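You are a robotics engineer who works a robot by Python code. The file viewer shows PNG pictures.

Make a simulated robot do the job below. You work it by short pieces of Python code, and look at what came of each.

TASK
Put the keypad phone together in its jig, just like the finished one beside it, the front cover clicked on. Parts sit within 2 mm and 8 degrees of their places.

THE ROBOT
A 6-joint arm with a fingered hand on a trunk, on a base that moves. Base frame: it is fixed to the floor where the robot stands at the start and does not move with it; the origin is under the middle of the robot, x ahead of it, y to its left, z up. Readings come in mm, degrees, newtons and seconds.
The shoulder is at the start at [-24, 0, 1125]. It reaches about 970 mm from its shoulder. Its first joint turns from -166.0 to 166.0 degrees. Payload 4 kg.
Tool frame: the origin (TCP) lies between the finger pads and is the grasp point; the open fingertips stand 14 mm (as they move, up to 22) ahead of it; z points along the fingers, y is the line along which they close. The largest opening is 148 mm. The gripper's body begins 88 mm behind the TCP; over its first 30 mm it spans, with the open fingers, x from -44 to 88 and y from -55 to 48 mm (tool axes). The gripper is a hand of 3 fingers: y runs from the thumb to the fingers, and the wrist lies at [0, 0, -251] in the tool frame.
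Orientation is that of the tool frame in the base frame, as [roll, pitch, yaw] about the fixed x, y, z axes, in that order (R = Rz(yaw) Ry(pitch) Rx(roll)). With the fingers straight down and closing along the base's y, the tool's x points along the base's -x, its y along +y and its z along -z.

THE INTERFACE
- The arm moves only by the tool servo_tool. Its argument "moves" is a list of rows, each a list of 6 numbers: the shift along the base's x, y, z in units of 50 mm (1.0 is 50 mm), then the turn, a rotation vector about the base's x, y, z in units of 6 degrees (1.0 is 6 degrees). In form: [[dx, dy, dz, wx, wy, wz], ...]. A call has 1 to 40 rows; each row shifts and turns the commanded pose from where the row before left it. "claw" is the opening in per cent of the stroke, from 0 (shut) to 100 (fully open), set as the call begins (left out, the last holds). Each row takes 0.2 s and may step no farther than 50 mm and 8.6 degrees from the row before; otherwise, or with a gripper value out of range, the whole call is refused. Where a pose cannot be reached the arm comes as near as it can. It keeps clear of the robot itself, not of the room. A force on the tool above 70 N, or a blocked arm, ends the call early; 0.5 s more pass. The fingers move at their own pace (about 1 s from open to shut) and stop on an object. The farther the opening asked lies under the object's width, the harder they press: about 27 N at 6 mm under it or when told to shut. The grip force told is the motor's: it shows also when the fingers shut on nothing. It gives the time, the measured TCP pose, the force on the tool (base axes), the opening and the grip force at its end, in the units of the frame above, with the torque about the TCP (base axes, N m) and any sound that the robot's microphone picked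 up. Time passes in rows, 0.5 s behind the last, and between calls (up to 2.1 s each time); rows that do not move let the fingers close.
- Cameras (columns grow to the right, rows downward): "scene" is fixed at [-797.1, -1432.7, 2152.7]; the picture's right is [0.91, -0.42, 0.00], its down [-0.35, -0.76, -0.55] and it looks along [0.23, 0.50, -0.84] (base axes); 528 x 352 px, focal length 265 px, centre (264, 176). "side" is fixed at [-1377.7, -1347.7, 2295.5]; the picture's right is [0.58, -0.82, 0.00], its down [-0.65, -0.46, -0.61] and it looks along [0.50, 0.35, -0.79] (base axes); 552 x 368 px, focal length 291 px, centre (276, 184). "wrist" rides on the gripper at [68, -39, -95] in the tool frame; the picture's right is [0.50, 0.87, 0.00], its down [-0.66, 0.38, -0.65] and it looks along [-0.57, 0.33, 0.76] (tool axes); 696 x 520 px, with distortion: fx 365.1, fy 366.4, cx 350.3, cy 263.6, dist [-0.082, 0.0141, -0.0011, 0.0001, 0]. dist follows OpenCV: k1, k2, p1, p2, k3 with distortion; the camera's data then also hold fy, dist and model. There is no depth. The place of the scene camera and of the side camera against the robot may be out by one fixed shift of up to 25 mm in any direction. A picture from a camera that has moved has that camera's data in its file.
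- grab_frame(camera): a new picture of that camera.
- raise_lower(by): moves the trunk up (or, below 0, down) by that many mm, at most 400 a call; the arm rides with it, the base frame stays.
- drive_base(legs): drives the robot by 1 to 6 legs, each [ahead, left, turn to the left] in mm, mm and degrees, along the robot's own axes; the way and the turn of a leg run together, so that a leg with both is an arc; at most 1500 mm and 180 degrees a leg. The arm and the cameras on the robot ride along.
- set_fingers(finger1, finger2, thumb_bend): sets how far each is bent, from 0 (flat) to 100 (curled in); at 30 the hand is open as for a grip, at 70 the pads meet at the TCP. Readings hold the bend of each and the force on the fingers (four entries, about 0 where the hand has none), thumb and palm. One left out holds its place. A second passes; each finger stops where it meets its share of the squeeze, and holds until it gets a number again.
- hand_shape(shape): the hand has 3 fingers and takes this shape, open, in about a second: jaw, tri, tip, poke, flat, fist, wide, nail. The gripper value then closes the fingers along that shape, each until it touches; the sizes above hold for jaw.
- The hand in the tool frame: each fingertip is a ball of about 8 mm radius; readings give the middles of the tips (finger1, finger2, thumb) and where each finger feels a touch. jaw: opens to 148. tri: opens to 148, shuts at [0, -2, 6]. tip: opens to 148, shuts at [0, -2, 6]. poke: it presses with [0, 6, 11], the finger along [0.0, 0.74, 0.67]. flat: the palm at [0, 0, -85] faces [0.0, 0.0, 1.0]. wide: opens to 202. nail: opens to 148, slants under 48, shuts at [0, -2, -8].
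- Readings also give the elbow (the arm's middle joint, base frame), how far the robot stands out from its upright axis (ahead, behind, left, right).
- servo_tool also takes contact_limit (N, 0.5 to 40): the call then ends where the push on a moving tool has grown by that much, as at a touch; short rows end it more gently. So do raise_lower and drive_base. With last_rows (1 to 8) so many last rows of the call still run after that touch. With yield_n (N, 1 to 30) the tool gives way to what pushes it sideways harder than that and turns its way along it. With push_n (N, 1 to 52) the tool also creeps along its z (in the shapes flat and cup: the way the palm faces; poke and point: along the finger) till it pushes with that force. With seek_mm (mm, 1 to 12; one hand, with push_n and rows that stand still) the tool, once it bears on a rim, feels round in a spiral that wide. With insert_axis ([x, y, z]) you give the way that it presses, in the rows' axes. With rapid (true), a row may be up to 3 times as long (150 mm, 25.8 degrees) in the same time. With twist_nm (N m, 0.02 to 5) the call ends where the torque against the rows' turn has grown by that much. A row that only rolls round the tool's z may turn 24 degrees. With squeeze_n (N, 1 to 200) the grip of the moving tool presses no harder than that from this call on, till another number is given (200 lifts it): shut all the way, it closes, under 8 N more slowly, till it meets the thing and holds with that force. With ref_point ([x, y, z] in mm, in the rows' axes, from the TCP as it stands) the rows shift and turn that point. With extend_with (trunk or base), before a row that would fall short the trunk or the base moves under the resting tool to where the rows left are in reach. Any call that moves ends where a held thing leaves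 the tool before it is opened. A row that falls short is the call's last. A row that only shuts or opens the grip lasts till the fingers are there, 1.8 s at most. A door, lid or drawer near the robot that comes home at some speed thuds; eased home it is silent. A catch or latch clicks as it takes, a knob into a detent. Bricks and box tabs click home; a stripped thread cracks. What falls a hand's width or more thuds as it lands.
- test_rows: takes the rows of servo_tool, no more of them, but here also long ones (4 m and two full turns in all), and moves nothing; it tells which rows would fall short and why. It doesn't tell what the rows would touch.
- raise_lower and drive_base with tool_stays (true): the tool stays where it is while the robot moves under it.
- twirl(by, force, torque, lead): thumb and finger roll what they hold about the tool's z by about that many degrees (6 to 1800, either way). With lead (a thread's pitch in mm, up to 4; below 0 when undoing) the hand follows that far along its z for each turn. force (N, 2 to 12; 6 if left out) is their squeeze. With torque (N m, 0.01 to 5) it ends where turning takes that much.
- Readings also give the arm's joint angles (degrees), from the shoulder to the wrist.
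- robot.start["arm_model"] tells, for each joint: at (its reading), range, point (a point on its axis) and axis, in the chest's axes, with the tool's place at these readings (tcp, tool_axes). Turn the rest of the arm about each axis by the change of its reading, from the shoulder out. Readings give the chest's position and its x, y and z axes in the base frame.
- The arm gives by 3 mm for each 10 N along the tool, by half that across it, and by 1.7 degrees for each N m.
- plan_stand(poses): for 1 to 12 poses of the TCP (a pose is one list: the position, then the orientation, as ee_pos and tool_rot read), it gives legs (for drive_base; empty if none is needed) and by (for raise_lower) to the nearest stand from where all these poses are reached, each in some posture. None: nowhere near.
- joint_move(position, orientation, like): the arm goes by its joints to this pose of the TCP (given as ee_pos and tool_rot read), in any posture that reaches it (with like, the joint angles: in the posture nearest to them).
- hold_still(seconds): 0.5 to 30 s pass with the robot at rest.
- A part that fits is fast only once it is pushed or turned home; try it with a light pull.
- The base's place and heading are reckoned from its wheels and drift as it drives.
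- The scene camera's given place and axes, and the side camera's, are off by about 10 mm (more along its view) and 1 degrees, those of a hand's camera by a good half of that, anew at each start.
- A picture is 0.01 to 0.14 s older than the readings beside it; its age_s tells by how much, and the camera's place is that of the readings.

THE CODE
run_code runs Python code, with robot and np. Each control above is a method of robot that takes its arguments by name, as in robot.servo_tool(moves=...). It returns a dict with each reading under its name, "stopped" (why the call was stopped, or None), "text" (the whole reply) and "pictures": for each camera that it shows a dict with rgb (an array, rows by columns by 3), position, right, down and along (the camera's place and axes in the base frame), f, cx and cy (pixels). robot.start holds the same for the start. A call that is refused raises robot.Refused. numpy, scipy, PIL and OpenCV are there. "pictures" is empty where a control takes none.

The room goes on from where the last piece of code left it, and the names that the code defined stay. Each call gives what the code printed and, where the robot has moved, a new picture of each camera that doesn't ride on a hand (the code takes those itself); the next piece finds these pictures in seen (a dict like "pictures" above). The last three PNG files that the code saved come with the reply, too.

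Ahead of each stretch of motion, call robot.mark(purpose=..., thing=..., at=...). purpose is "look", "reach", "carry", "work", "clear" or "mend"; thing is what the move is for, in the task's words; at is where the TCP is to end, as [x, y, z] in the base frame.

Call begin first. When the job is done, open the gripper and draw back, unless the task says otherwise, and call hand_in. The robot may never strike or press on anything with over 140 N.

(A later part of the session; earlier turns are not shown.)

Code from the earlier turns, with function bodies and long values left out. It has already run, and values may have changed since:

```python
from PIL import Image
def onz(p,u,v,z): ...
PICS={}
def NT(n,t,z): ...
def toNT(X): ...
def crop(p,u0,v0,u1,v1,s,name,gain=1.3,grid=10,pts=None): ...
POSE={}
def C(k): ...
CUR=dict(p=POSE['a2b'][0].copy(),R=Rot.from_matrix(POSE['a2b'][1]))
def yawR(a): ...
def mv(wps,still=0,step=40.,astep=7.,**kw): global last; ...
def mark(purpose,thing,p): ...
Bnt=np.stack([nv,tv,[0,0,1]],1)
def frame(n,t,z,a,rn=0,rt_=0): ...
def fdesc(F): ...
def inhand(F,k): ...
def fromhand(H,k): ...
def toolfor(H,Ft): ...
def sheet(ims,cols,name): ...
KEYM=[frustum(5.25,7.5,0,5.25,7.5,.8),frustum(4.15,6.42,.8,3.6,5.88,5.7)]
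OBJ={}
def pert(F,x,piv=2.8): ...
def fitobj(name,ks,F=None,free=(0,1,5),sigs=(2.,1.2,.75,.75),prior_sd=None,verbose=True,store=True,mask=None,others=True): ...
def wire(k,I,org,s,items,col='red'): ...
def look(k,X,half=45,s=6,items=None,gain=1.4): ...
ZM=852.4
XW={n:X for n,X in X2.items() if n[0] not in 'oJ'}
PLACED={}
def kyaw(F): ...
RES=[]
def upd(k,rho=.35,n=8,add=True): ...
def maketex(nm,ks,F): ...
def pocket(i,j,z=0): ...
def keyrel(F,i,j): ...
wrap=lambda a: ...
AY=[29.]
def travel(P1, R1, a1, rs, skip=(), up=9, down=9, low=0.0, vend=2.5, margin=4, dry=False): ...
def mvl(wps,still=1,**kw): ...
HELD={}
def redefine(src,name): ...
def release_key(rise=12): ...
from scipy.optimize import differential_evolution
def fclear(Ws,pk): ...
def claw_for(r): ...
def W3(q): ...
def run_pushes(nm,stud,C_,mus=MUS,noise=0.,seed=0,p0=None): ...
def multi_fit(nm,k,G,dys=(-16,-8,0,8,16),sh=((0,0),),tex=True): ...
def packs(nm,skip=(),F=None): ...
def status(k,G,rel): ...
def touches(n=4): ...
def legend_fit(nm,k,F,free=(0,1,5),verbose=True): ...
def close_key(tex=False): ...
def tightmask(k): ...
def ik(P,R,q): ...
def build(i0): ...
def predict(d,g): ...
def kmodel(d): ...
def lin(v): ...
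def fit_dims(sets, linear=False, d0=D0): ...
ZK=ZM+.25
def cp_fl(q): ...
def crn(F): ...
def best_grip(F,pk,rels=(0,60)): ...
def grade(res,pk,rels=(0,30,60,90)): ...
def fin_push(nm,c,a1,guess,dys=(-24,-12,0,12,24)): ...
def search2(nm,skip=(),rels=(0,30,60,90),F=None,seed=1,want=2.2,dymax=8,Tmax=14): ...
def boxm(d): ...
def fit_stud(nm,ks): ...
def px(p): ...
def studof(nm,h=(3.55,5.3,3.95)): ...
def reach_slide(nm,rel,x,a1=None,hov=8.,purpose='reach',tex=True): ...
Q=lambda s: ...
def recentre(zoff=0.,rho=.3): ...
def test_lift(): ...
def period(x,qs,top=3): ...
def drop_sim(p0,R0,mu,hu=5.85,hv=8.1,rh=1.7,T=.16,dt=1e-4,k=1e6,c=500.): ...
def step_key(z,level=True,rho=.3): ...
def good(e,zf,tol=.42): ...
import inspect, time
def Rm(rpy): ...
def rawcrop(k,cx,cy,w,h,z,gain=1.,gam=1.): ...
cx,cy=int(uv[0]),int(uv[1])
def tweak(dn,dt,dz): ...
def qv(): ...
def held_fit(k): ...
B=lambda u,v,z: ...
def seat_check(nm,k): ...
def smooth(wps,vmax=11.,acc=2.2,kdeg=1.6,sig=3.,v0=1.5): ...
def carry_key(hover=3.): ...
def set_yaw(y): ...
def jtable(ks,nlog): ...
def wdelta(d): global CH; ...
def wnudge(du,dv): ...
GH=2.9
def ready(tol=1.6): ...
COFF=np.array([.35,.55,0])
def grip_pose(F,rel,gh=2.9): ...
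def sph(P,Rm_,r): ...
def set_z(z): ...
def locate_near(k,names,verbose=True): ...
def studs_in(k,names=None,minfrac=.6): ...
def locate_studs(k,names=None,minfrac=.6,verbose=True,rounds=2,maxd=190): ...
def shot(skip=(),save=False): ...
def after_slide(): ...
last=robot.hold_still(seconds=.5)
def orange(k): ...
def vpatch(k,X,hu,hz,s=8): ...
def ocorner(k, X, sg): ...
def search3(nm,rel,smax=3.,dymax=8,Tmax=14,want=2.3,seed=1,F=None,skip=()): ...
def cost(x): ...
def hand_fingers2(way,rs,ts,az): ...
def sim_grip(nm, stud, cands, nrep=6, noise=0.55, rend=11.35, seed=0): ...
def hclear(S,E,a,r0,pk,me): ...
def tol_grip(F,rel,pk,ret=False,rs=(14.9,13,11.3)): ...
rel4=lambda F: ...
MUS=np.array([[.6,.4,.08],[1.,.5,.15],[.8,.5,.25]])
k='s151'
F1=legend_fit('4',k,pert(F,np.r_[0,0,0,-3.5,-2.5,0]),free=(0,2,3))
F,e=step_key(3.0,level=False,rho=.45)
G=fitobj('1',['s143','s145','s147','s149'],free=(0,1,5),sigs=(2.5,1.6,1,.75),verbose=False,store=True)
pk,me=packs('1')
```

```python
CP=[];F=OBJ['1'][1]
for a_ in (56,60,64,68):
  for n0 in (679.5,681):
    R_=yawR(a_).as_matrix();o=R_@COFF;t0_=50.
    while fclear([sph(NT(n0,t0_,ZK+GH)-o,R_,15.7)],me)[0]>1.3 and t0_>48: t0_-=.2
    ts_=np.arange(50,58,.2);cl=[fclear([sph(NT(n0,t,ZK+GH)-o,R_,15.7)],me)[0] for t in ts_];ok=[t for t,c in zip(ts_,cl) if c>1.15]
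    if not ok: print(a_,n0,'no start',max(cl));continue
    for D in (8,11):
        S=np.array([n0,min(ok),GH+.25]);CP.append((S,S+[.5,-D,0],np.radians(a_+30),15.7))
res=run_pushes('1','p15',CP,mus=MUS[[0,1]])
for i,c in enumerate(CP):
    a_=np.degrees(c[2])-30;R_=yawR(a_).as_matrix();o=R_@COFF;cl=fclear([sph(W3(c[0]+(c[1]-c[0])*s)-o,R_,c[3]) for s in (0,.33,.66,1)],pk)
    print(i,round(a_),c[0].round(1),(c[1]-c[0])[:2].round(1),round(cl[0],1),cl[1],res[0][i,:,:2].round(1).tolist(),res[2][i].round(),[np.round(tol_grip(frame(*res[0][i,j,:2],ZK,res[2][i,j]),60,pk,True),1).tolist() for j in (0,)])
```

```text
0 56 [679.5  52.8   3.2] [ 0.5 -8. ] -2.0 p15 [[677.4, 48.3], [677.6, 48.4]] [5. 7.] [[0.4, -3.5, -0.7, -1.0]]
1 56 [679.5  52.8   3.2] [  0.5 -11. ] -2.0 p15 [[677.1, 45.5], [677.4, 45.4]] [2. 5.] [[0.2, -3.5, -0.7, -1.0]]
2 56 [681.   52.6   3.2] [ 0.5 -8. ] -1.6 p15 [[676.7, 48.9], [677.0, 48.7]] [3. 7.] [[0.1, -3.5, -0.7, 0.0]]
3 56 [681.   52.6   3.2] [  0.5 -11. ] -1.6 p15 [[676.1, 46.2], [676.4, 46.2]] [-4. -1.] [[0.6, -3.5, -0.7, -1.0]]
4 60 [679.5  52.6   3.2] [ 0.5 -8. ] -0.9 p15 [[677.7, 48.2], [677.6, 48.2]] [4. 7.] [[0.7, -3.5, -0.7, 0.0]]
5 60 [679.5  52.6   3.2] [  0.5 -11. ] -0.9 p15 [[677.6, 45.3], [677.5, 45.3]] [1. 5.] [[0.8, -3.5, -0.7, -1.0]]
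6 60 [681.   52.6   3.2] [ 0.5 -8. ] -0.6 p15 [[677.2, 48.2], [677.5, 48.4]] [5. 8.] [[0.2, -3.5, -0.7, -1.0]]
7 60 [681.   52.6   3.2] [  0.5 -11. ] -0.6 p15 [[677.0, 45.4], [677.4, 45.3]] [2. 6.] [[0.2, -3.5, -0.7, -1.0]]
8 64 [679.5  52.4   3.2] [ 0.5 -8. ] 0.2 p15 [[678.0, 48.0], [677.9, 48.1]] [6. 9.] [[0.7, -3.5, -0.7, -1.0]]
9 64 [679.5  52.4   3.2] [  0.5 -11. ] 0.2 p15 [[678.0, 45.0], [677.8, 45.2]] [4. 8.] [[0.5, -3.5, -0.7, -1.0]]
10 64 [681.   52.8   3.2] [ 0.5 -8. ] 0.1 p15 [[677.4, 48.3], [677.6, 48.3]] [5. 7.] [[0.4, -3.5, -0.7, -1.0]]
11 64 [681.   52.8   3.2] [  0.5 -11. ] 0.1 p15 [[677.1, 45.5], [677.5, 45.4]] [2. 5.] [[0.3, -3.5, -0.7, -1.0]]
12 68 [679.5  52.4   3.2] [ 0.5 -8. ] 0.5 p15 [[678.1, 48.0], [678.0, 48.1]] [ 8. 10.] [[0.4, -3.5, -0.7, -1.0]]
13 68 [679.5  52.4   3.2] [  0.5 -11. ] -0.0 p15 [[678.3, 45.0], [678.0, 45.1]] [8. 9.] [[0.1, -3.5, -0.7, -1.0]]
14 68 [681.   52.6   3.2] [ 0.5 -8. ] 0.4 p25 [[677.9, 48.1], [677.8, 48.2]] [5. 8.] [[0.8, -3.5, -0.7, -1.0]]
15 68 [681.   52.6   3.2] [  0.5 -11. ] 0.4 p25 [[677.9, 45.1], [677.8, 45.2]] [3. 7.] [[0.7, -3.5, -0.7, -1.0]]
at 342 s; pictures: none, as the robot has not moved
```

```python
def cost(x,a_):
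    n0,t0_,r0,n1=x;R_=yawR(a_).as_matrix();o=R_@COFF;t1=46.3-(r0-11.3);S=NT(n0,t0_,ZK+GH)-o;E=NT(n1,t1,ZK+GH)-o
    c=fclear([sph(S+(E-S)*s,R_,r0) for s in (0,.15,.33,.66,1)],pk)[0];ck=fclear([sph(S,R_,r0),sph(S+[0,0,3],R_,r0)],me)[0]
    return -min(c,2.3)+2*max(0,1.25-ck)+.06*r0+.1*abs(n1-679)+.05*abs(n0-679),c,ck,t1
CP=[]
for a_ in (60,63,66,69):
    s=differential_evolution(lambda x:cost(x,a_)[0],[(677,682),(46,54),(14.9,19),(678,682)],maxiter=40,popsize=10,seed=1,tol=1e-3,polish=False);c=cost(s.x,a_);print(a_,s.x.round(1),np.round(c,2))
    CP.append((np.array([s.x[0],s.x[1],GH+.25]),np.array([s.x[3],c[3],GH+.25]),np.radians(a_+30),s.x[2]))
res=run_pushes('1','p15',CP,mus=MUS[[0,1]])
for i,c in enumerate(CP): print(res[0][i,:,:2].round(1).tolist(),res[2][i].round(),[np.round(tol_grip(frame(*res[0][i,j,:2],ZK,res[2][i,j]),60,pk,True),1).tolist() for j in (0,1)])
```

```text
60 [679.   50.2  18.1 680.2] [-1.1  2.3  1.3 39.5]
63 [679.1  50.6  17.5 681.1] [-1.   2.3  1.2 40.1]
66 [679.9  51.3  17.  682. ] [-0.9  2.3  1.3 40.6]
69 [680.   51.3  16.9 682. ] [-0.1  1.5  1.2 40.7]
[[677.9, 45.6], [678.0, 45.6]] [1. 5.] [[1.1, -3.5, -0.7, -1.0], [0.5, -3.5, -0.7, -1.0]]
[[678.4, 45.6], [678.7, 45.7]] [2. 5.] [[1.5, -3.5, -0.7, -1.0], [1.1, -3.5, -0.7, -1.0]]
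[[678.4, 45.5], [678.7, 45.6]] [2. 5.] [[1.5, -3.5, -0.7, -1.0], [1.1, -3.5, -0.7, -1.0]]
[[678.7, 45.4], [678.9, 45.5]] [4. 7.] [[1.2, -3.5, -0.7, -1.0], [0.9, -3.5, -0.7, -1.0]]
at 342 s; pictures: none, as the robot has not moved
```

```python
def hover_push(nm,c,a,purpose='reach',hov=9.5):
    R=yawR(a);o=R.apply(COFF);S=W3(c[0])-o;mark(purpose,nm+' key',W3(c[1])-o)
    near=np.linalg.norm((S-CUR['p'])[:2])<30
    mvl(travel(S+[0,0,hov],R,a,c[3]+.5,up=0 if CUR['p'][2]>885 else max(0,min(10,866-CUR['p'][2])),down=0 if near else 4,vend=3,margin=1.5 if near else 4),claw=claw_for(c[3]),squeeze_n=200)
    k=shot([nm]);upd(k);HELD.update(nm=nm,k=k,tex=True)
    print('hand off',toNT(S+[0,0,hov]-POSE[k][0]).round(1),'r',np.linalg.norm(np.array(last['fingertips'])[:,:2],axis=1).round(1));return k
def exec_push(nm,c,a,v=2.8):
    R=yawR(a);o=R.apply(COFF);S=W3(c[0])-o;E=W3(c[1])-o
    mv([(S+[0,0,4.5],R,5),(S,R,2.5),(E,R,v)],still=1,contact_limit=2.5)
    if last['stopped']: RES[:]=[]
    k=shot([nm]);upd(k);HELD['k']=k;return k
c1_=CP[1];k=hover_push('1',c1_,63.);HELD['rel']=60
F=multi_fit('1',k,OBJ['1'][1],dys=(0,),tex=False,sh=((0,0),(0,1),(0,-1),(1,0),(-1,0)))
sheet([look(k,F[0],110,3,items=[],gain=1.5),look(k,F[0],110,3,gain=1.5)],2,'c1.png')
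```

```text
t 344.6  ee [679.1  50.6 864.8] F [0.5, 0.4, -0.2] gap 17.5 ff [0.1, 0.0, 0.0] tips [[15.3, 9.5, -8.2], [-15.1, 8.2, -8.8], [-0.5, -17.2, -7.5]] touch None j6 -160.5 
stud loc s154 [680.8, 51.79, 865.64] prior [679.83, 51.1, 865.5] sd [0.2, 0.61, 0.42] [('p03', [-0.0, -0.0]), ('p04', [-0.1, 0.1])]
resid [0.92 0.53 0.47]
hand off [-1.1 -1.1 -0.6] r [18.  17.2 17.2]
[(6.94, [677.61, 54.29, 852.65, 11.16]), (6.96, [677.61, 54.31, 852.65, 11.18]), (6.96, [677.61, 54.31, 852.65, 11.18]), (6.96, [677.61, 54.31, 852.65, 11.16])]
at 345 s; pictures: scene, side, c1.png
```

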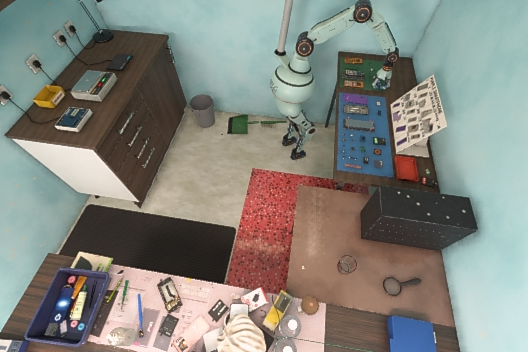

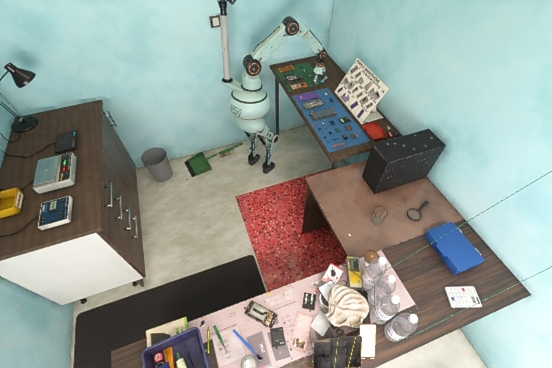

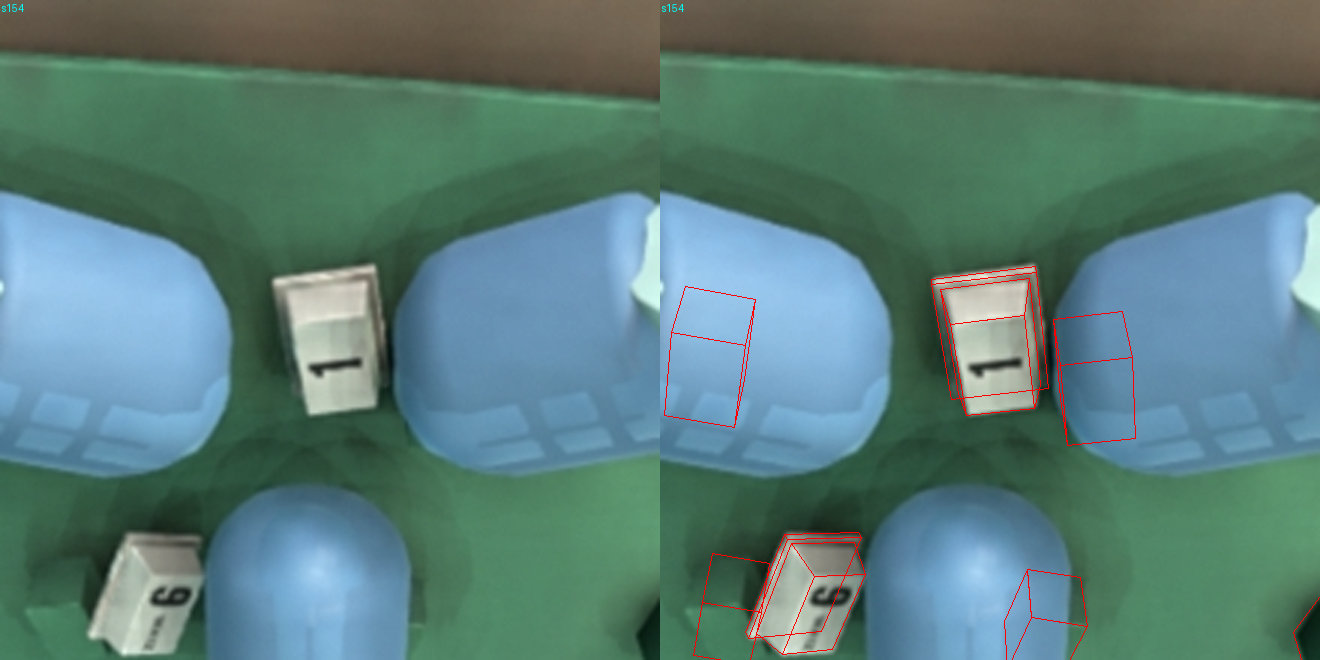

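```python
k='s154';I=crop(PICS[k],0,0,696,520,2,None,gain=1.3,grid=0);wire(k,I,np.array([0,0]),2,list(OBJ.values())).save('c1.png')
o=studs_in(k,minfrac=.1);print({n:(toNT(G[0]-OBJ[n][1][0])[:2].round(2).tolist(),round(wrap(kyaw(G)-kyaw(OBJ[n][1])),1),round(np.linalg.norm(G[0]-C(k)['position']))) for n,G in o.items()})
```

```text
{'p00': ([0.09, 0.41], np.float64(-1.7), 292), 'p01': ([0.03, 0.31], np.float64(-0.3), 256), 'p02': ([0.6, -0.57], np.float64(-8.5), 219), 'p03': ([-0.01, 0.02], np.float64(-2.1), 187), 'p04': ([-0.01, -0.04], np.float64(2.9), 157), 'p05': ([3.75, 1.12], np.float64(4.0), 131), 'p10': ([-2.12, 2.24], np.float64(50.6), 288), 'p13': ([0.4, -1.27], np.float64(-17.3), 177), 'p14': ([-1.64, 0.22], np.float64(17.3), 146), 'p15': ([-0.26, -0.16], np.float64(1.0), 119), 'p20': ([0.27, 0.22], np.float64(2.3), 286), 'p21': ([0.05, 0.18], np.float64(3.1), 249), 'p22': ([0.09, -0.06], np.float64(-0.6), 212), 'p23': ([-0.08, -0.21], np.float64(-10.2), 177), 'p24': ([-0.11, 0.13], np.float64(27.1), 146)}
at 345 s; pictures: c1.png
```

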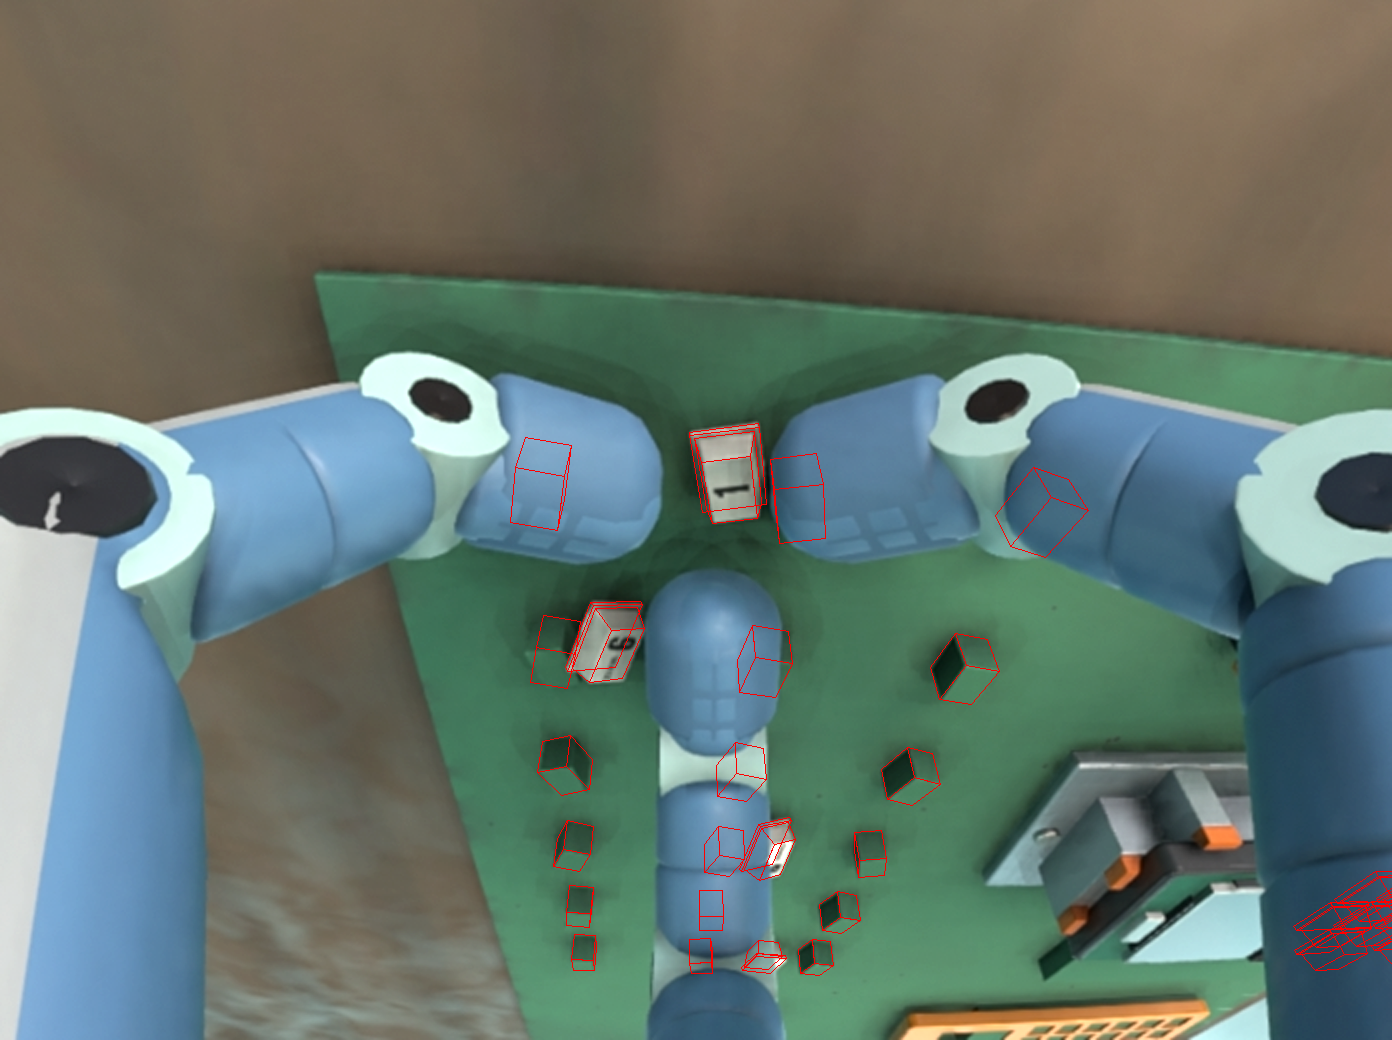

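```python
for n_ in ('p24','p23'):
    M,F_=OBJ[n_];OBJ[n_]=(M,(F_[0],o[n_][1]))
    G_=fitobj(n_,['s154','s149','s145'],free=(5,),sigs=(1.6,1,.75),verbose=False,store=True);print(n_,fdesc(G_)[:4])
EXTRA=[];KNOWN={}
src=inspect.getsource(locate_studs).replace("maxd=190","maxd=255").replace("        s=least_squares(","""        nms=list(o)
        for n,F in KNOWN.items():
            G=fitobj(n,[k],F=F,free=(0,1),mask=tightmask(k),sigs=(1.6,1,.75),verbose=False,store=False);X=np.vstack([X,F[0]+[0,0,3.5]]);uv=np.vstack([uv,proj(c,G[0]+[0,0,3.5])]);nms.append(n)
        for n,Xe,ref,half in EXTRA:
            if ref==k: continue
            u_,sc=match(C(ref),c,Xe,half=half,search=3)
            if u_ is not None and sc>.9: X=np.vstack([X,Xe]);uv=np.vstack([uv,u_]);nms.append(n)
        s=least_squares(""").replace("for n,x in zip(o,e)","for n,x in zip(nms,e)")
redefine(src,'locate_studs')
KNOWN['1']=frame(677.72,53.9,ZK,11.4);locate_studs(k,names=['p01','p02','p03','p04','p21','p22','p23','p24'],minfrac=.5);KNOWN.clear()
RES.pop();upd(k);F=multi_fit('1',k,OBJ['1'][1],dys=(0,),tex=False)
EXTRA.append(('matNR',onz(C(k),160.,137.5,ZM),k,5));print(toNT(EXTRA[0][1]).round(1),toNT(XW['matFR']).round(1))
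sheet([look(k,OBJ['9'][1][0],45,5,gain=1.8),look('s149',OBJ['9'][1][0],45,5,gain=1.8)],2,'c1.png')
```

```text
p24 [707.49, 96.04, 852.4, 15.13]
p23 [708.25, 136.03, 852.4, 14.52]
stud loc s154 [680.9, 51.51, 865.72] prior [679.83, 51.1, 865.5] sd [0.13, 0.2, 0.21] [('p03', [-0.1, 0.1]), ('p04', [-0.2, 0.3]), ('p21', [0.1, -0.2]), ('p22', [0.3, 0.0]), ('p23', [0.0, 0.3]), ('p24', [0.0, -0.0]), ('1', [-0.0, -0.5])]
resid [1.01 0.28 0.54]
[(6.96, [677.7, 54.09, 852.65, 11.21])]
[734.7  25.4 852.4] [735.8  25.5 852.4]
at 345 s; pictures: c1.png
```

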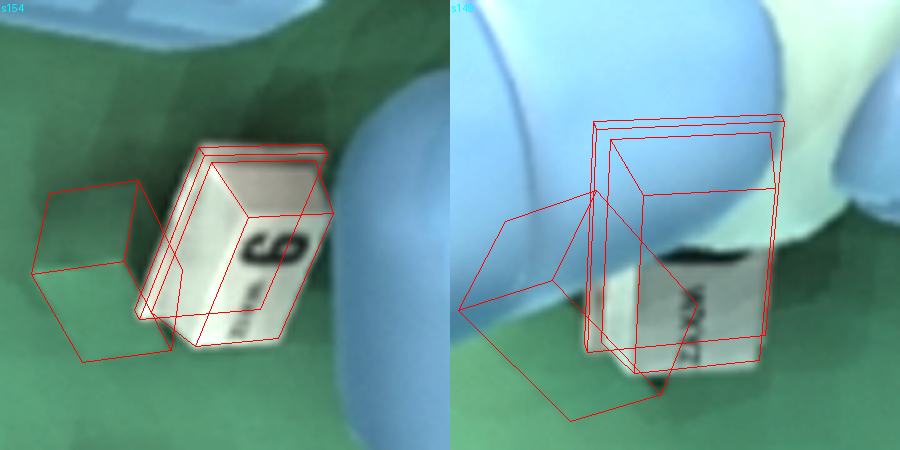

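```python
maketex('1',[k],F);pk,me=packs('1');c1_=(c1_[0]+[0,.15,0],c1_[1],c1_[2],c1_[3])
k=exec_push('1',c1_,63.)
G=multi_fit('1',k,frame(678.5,45.6,ZK,3),dys=(-5,0,5),sh=((0,0),(1,0),(-1,0),(0,1),(0,-1)));status(k,G,60);print(tol_grip(G,60,pk,True))
```

```text
t 346.9  ee [680.2  40.1 854.9] F [1.2, -0.4, -0.8] gap 17.5 ff [0.1, 0.1, 0.0] tips [[15.3, 9.5, -8.2], [-15.1, 8.2, -8.8], [-0.5, -17.2, -7.5]] touch None j6 -161.7 
stud loc s155 [681.53, 41.03, 854.57] prior [681.07, 40.58, 854.64] sd [0.13, 0.16, 0.16] [('p02', [0.3, 0.4]), ('p03', [-0.0, -0.2]), ('p04', [-0.2, -0.1]), ('p05', [-0.5, -0.2]), ('p15', [1.6, 0.5]), ('p21', [-1.1, -0.2]), ('p22', [0.3, 0.0]), ('p23', [0.1, 0.0]), ('p24', [0.2, 0.3]), ('p25', [-0.4, -0.3])]
resid [ 0.14  0.9  -0.85]
[(5.62, [678.94, 45.47, 852.65, 5.71]), (5.62, [678.94, 45.48, 852.65, 5.78]), (5.63, [678.94, 45.48, 852.65, 5.87]), (5.64, [678.95, 45.49, 852.65, 5.97])]
tips in key frame [[-14.1, -12.4, 10.1], [3.4, 12.5, 10.7], [16.9, -13.5, 9.5]] height 1.92 rel 57.3 hand tilt [-0.  -0.2]
closing clearance (np.float64(1.2563701394477107), 'p15') centre off (key frame) [-1.5  4.7  1. ]
(np.float64(1.1741744462850634), -3.5, -0.7, -1)
at 347 s; pictures: scene, side, c1.png
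```

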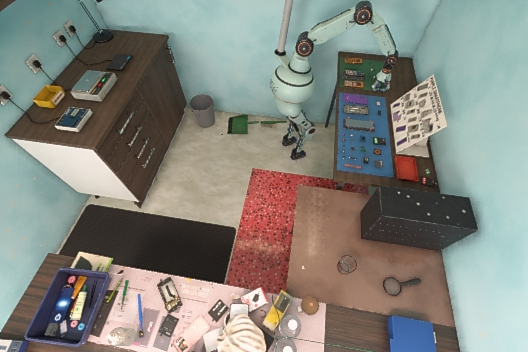

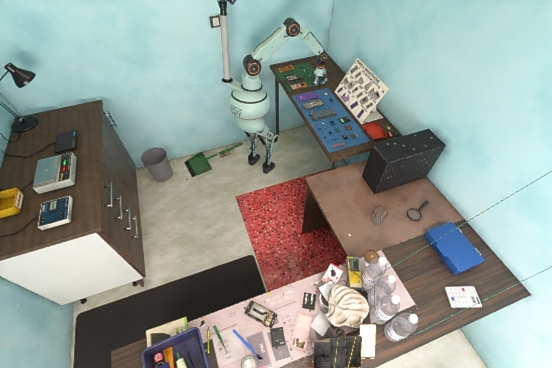

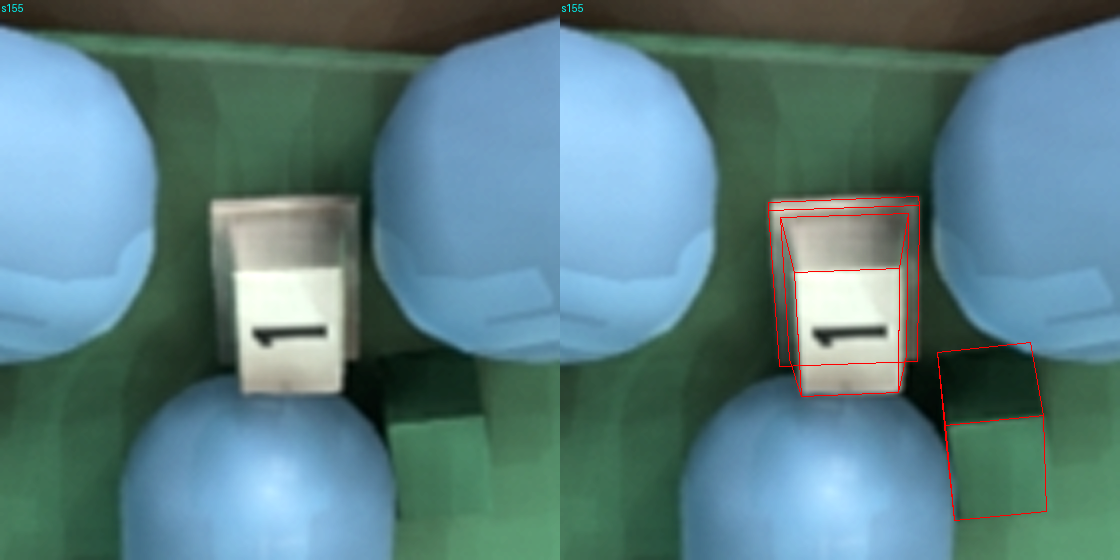

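```python
Pq=POSE[k][0]+G[1]@[-.6,3.9,1.];print(fclear([sph(Pq,POSE[k][1],r) for r in (17.3,14.5,13,11.3)],pk))
d=Bnt.T@G[1]@[-.55,3.8,.75];tweak(*d)
```

```text
(np.float64(1.1751093730472402), 'p15')
t 347.7  ee [679.8  42.6 855.8] F [0.0, -0.5, -0.2] gap 17.5 ff [0.0, 0.0, 0.1] tips [[15.3, 9.5, -8.2], [-15.1, 8.2, -8.8], [-0.5, -17.2, -7.5]] touch None j6 -161.4 
stud loc s156 [681.05, 43.71, 856.27] prior [680.25, 43.41, 856.47] sd [0.13, 0.2, 0.18] [('p02', [0.3, 0.5]), ('p03', [-0.1, -0.0]), ('p04', [-0.4, 0.0]), ('p05', [-0.4, -0.2]), ('p14', [1.4, -0.6]), ('p15', [0.7, 0.3]), ('p21', [-0.9, -0.2]), ('p22', [0.1, 0.1]), ('p23', [-0.1, 0.0]), ('p24', [-0.3, 0.1])]
resid [ 0.53 -0.02  0.07]
[(5.22, [678.73, 45.42, 852.65, 6.05])]
tips in key frame [[-14.2, -9.6, 11.8], [3.5, 15.2, 12.4], [16.8, -10.9, 11.2]] height 3.62 rel 56.9 hand tilt [ 0.1 -0.2]
closing clearance (np.float64(1.6961101521981998), 'p15') centre off (key frame) [-1.5  2.  -0.7]
at 348 s; pictures: scene, side, c1.png
```

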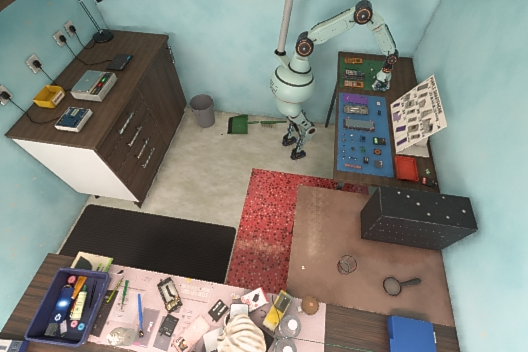

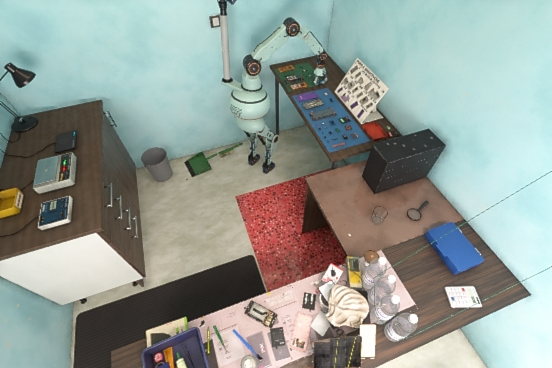

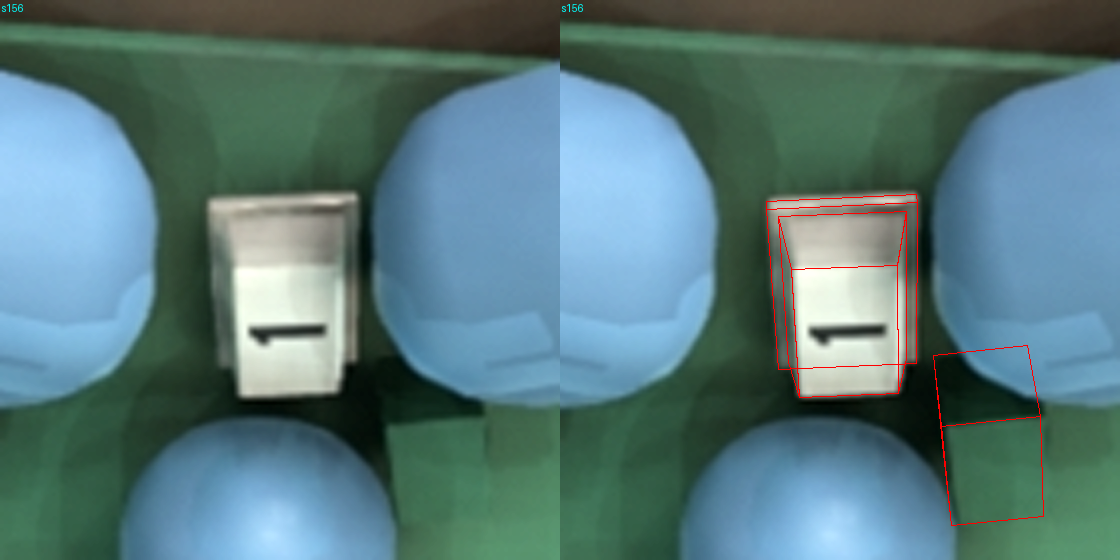

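```python
G=OBJ['1'][1];d=Bnt.T@G[1]@[-.75,.2,-.65];tweak(*d)
```

```text
t 348.2  ee [678.6  44.  856.9] F [0.4, 0.5, 0.5] gap 17.5 ff [0.0, 0.0, 0.0] tips [[15.3, 9.5, -8.2], [-15.1, 8.2, -8.8], [-0.5, -17.2, -7.5]] touch None j6 -161.4 
stud loc s157 [680.06, 44.62, 856.32] prior [679.0, 44.15, 856.79] sd [0.12, 0.21, 0.19] [('p02', [0.2, 0.3]), ('p03', [0.0, -0.3]), ('p04', [-0.1, -0.1]), ('p05', [0.3, -0.3]), ('p15', [-2.1, 0.5]), ('p21', [-0.8, -0.3]), ('p22', [0.1, 0.0]), ('p23', [0.1, -0.1]), ('p24', [0.5, 0.2])]
resid [0.24 0.83 0.6 ]
[(4.87, [679.03, 45.45, 852.65, 6.07])]
tips in key frame [[-15.4, -8.6, 11.9], [2.3, 16.2, 12.4], [15.6, -9.8, 11.2]] height 3.67 rel 57.1 hand tilt [-0.  -0.2]
closing clearance (np.float64(0.985718873444176), 'p15') centre off (key frame) [-0.3  1.  -0.8]
at 348 s; pictures: scene, side, c1.png
```

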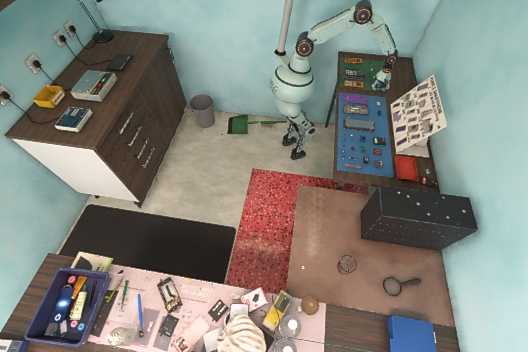

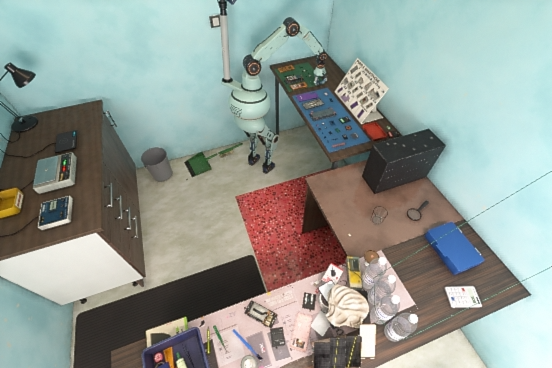

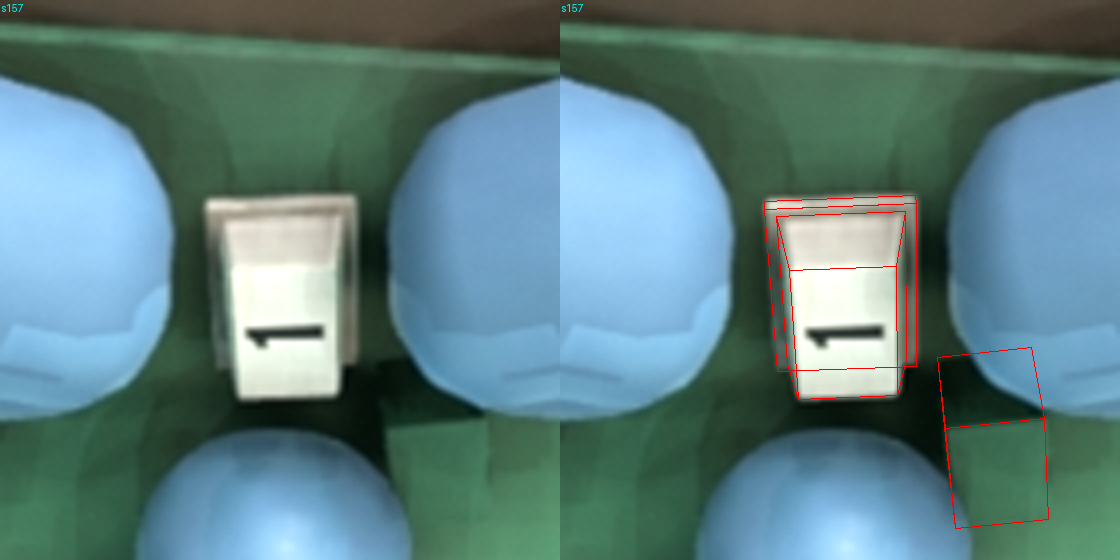

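```python
tweak(.15,-.1,-.7);print(ready())
```

```text
t 348.7  ee [678.2  42.8 855.7] F [-0.2, -0.4, 1.1] gap 17.5 ff [0.0, 0.0, 0.0] tips [[15.3, 9.5, -8.2], [-15.1, 8.2, -8.8], [-0.5, -17.2, -7.5]] touch None j6 -161.4 
stud loc s158 [680.06, 44.6, 855.16] prior [679.1, 43.85, 855.64] sd [0.11, 0.2, 0.18] [('p02', [0.2, 0.2]), ('p03', [0.0, -0.2]), ('p04', [-0.1, -0.1]), ('p05', [0.2, -0.4]), ('p15', [-0.8, 0.4]), ('p21', [-0.6, -0.3]), ('p22', [0.2, -0.0]), ('p23', [0.1, 0.2]), ('p24', [0.4, 0.2])]
resid [0.04 0.97 0.04]
[(4.96, [678.99, 45.45, 852.65, 6.04])]
tips in key frame [[-15.3, -8.6, 10.7], [2.3, 16.2, 11.3], [15.7, -9.9, 10.0]] height 2.51 rel 57.1 hand tilt [-0.1 -0.2]
closing clearance (np.float64(0.5399254668641067), 'p15') centre off (key frame) [-0.3  1.   0.4]
True
at 349 s; pictures: scene, side, c1.png
```

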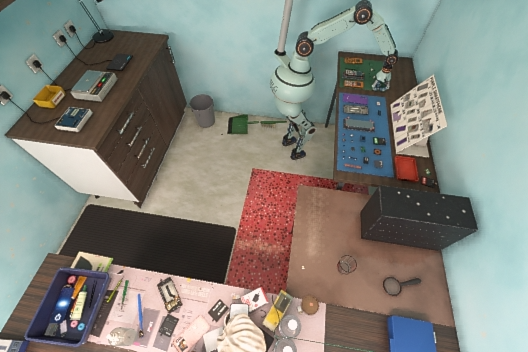

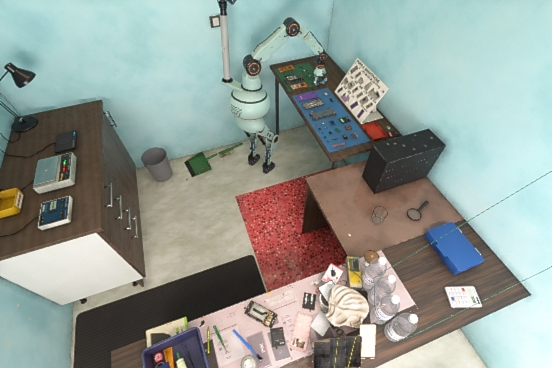

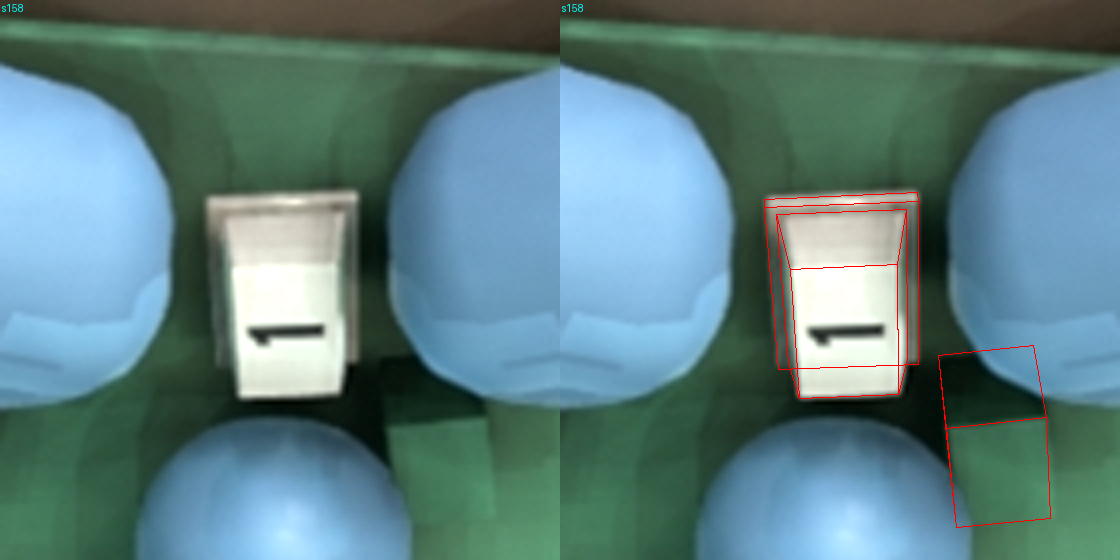

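```python
close_key(tex=True,still=6);print('along,q',qv())
```

```text
t 350.7  ee [678.3  42.7 856. ] F [-0.23, 0.2, 0.92] gap 8.8 ff [2.0, 1.7, 0.8] tips [[9.9, 5.0, -7.6], [-10.3, 4.7, -9.0], [0.1, -12.1, -8.6]] touch [[7.5, -0.7, -1.1], [-6.8, 0.8, -1.8], [4.0, -7.1, -1.6]] j6 -161.3 
stud loc s159 [680.01, 44.52, 855.45] prior [679.11, 43.77, 855.93] sd [0.1, 0.09, 0.12] [('p02', [0.3, 0.1]), ('p03', [0.0, -0.2]), ('p04', [-0.2, 0.0]), ('p05', [-0.1, -0.3]), ('p21', [-1.0, -0.4]), ('p22', [0.2, 0.1]), ('p23', [0.1, 0.1]), ('p24', [0.1, 0.4]), ('matNR', [-0.0, 0.1])]
resid [-0.05  0.63  0.39]
[(5.42, [-0.09, -0.17, 2.8, -59.46]), (5.42, [-0.09, -0.17, 2.8, -59.46]), (5.42, [-0.09, -0.17, 2.8, -59.46])]
legend s159 [0.05, -0.24, 2.8, -58.9, 0.11, -0.14] rms 0.068 n 891 sd [0.  0.  0.4]
legend s159 [0.13, -0.13, 2.8, -58.94, 0.11, -0.14] rms 0.066 n 874 sd [0.1 0.  0.4]
r [11.1 11.3 12.1]
touch z [[-1.4, -1.3], [-0.6, -1.1], [-0.5, -1.5]] mean [[7.0, -0.7, -1.4], [-6.6, 0.0, -0.8], [3.4, -6.8, -1.0]] ff [2.  1.7 0.8] gap 8.8 None
along,q (np.float64(0.17), np.float64(2.59))
at 352 s; pictures: scene, side, c1.png
```

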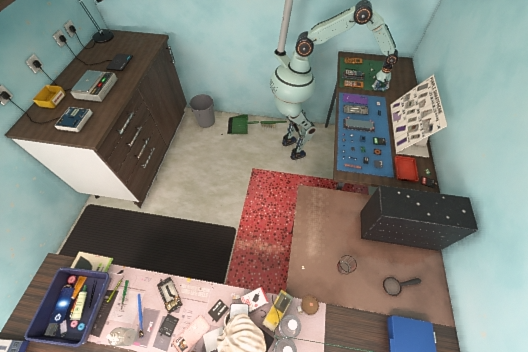

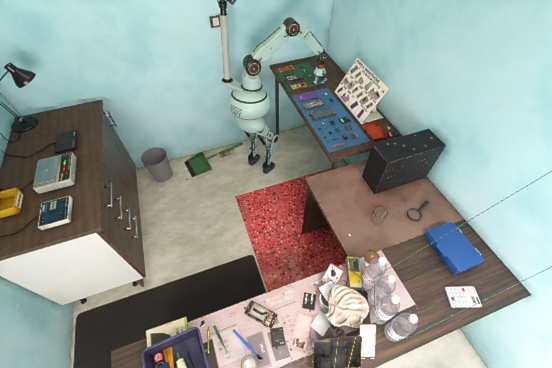

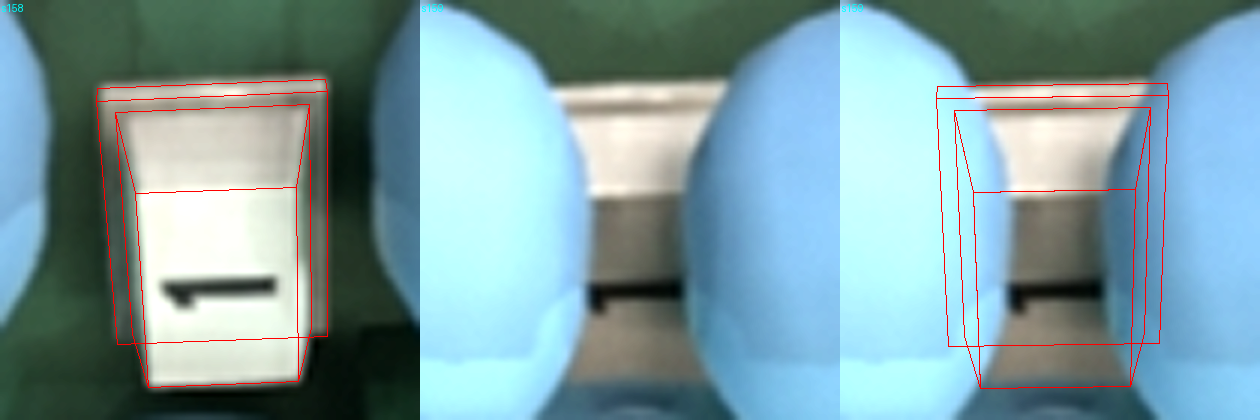

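```python
mark('carry','1 key',toolfor(HELD['H'],pocket(2,0,2.))[0])
mv([(CUR['p']+Bnt@[.8,0,3.],CUR['R'],1.6)],still=1)
if last['stopped']: RES[:]=[]
k=shot(['1']);upd(k);F=legend_fit('1',k,fromhand(HELD['H'],k),free=(0,1));HELD['kl']=k;touches(2)
Image.fromarray(np.hstack([rawcrop('s159',cx,cy,25,42,10,1.,.9),rawcrop(k,cx,cy,25,42,10,1.,.9)])).save('c1.png')
```

```text
t 352.4  ee [679.2  42.8 859.5] F [0.0, -0.4, 0.3] gap 8.2 ff [1.1, 1.4, 0.9] tips [[9.9, 5.0, -7.6], [-10.3, 4.7, -9.0], [0.1, -12.1, -8.6]] touch [[7.8, -1.5, -0.3], [-6.7, -0.3, -1.1], [3.5, -6.7, -1.1]] j6 -161.3 
stud loc s160 [681.29, 44.72, 858.11] prior [680.14, 44.02, 858.89] sd [0.1, 0.09, 0.12] [('p02', [0.3, 0.3]), ('p03', [-0.0, -0.2]), ('p04', [-0.2, 0.1]), ('p05', [-0.1, -0.2]), ('p22', [0.2, -0.2]), ('p23', [-0.1, -0.1]), ('p24', [-0.0, 0.2]), ('matNR', [0.0, 0.0])]
resid [0.28 0.59 0.07]
legend s160 [0.14, -0.76, 2.81, -58.94, 0.11, -0.14] rms 0.048 n 914 sd [0. 0.]
touch z [[-1.4, -1.1], [-1.5, -0.2], [-0.5, -0.7]] mean [[6.6, -0.7, -1.2], [-6.3, 0.2, -0.8], [2.8, -6.8, -0.6]] ff [1.2 1.4 1.1] gap 8.1 None
at 353 s; pictures: scene, side, c1.png
```

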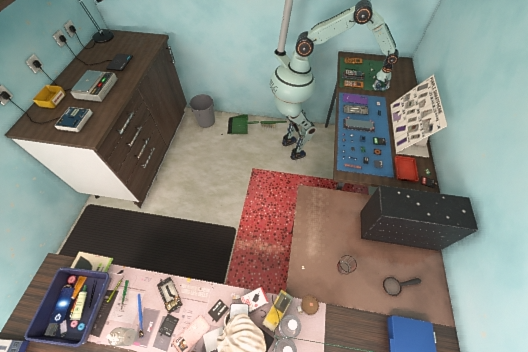

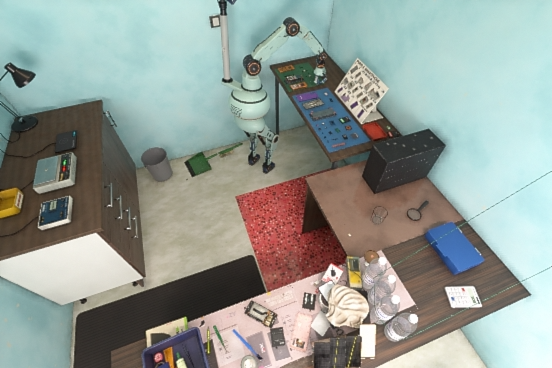

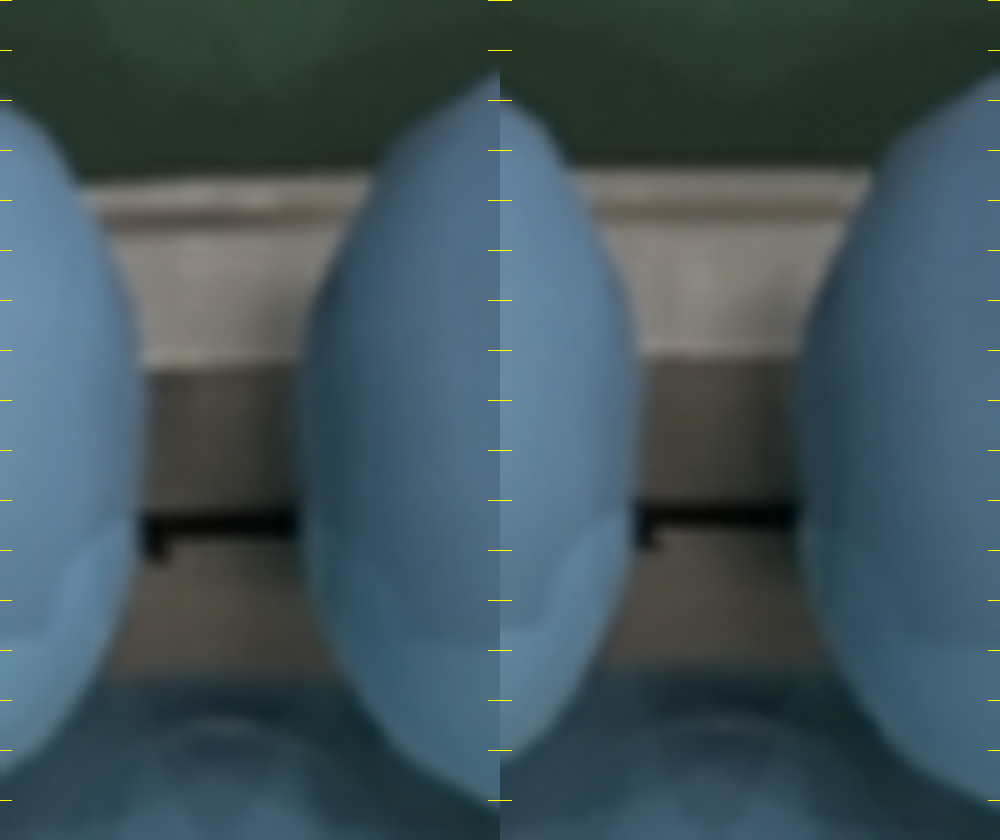

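```python
HELD['H']=inhand(F,k);set_z(3.05);set_yaw(-59.5);print(qv())
HELD['a1']=59.
k=carry_key(3);print(last['stopped'],AY,qv())
```

```text
legend s160 [-0.3, -1.08, 3.05, -58.94, 0.11, -0.14] rms 0.06 n 908 sd [0. 0.]
legend s160 [-0.54, -1.53, 3.05, -59.5, 0.11, -0.14] rms 0.072 n 905 sd [0.1 0. ]
(np.float64(0.3), np.float64(2.92))
rows 31 vmax 10.0
t 355.6 STOP stopped in row 9: the held thing left the tool; the commanded pose is now the measured one ee [647.2  65.2 875.6] F [0.0, 0.7, -0.7] gap 5.4 ff [0.0, 0.1, 0.0] tips [[8.3, 4.2, -9.2], [-7.9, 5.7, -8.9], [0.3, -11.4, -8.9]] touch None j6 -159.9 
few body features 0
resid [0. 0. 0.]
stopped in row 9: the held thing left the tool; the commanded pose is now the measured one [np.float64(62.57039767638878)] (np.float64(0.3), np.float64(2.92))
at 356 s; pictures: scene, side
```

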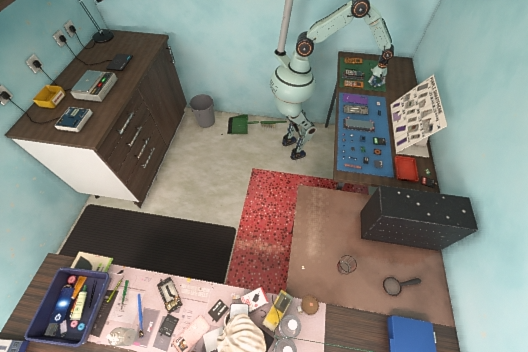

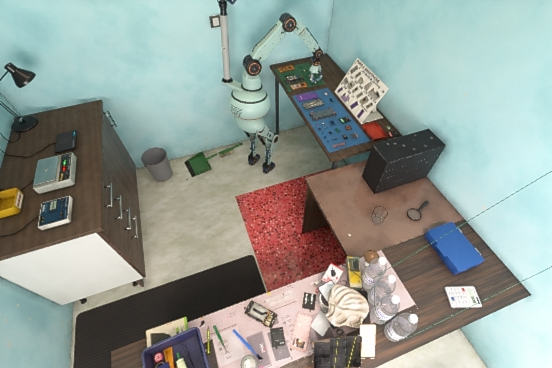

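```python
k=shot(['1']);RES[:]=[];upd(k);I=crop(PICS[k],0,0,696,520,2,None,gain=1.4,grid=0);wire(k,I,np.array([0,0]),2,[v for n_,v in OBJ.items() if n_ not in PLACED]).save('c1.png')
```

```text
stud loc s162 [648.96, 64.51, 875.41] prior [647.81, 65.65, 875.21] sd [0.13, 0.1, 0.18] [('p11', [-0.1, -0.0]), ('p13', [0.1, 0.2]), ('p15', [-0.7, -0.0]), ('p21', [0.0, -0.2]), ('p22', [0.9, 0.3]), ('p23', [0.0, 0.6]), ('p25', [-0.2, -0.7]), ('matNR', [0.3, -0.0])]
resid [0. 0. 0.]
at 356 s; pictures: c1.png
```

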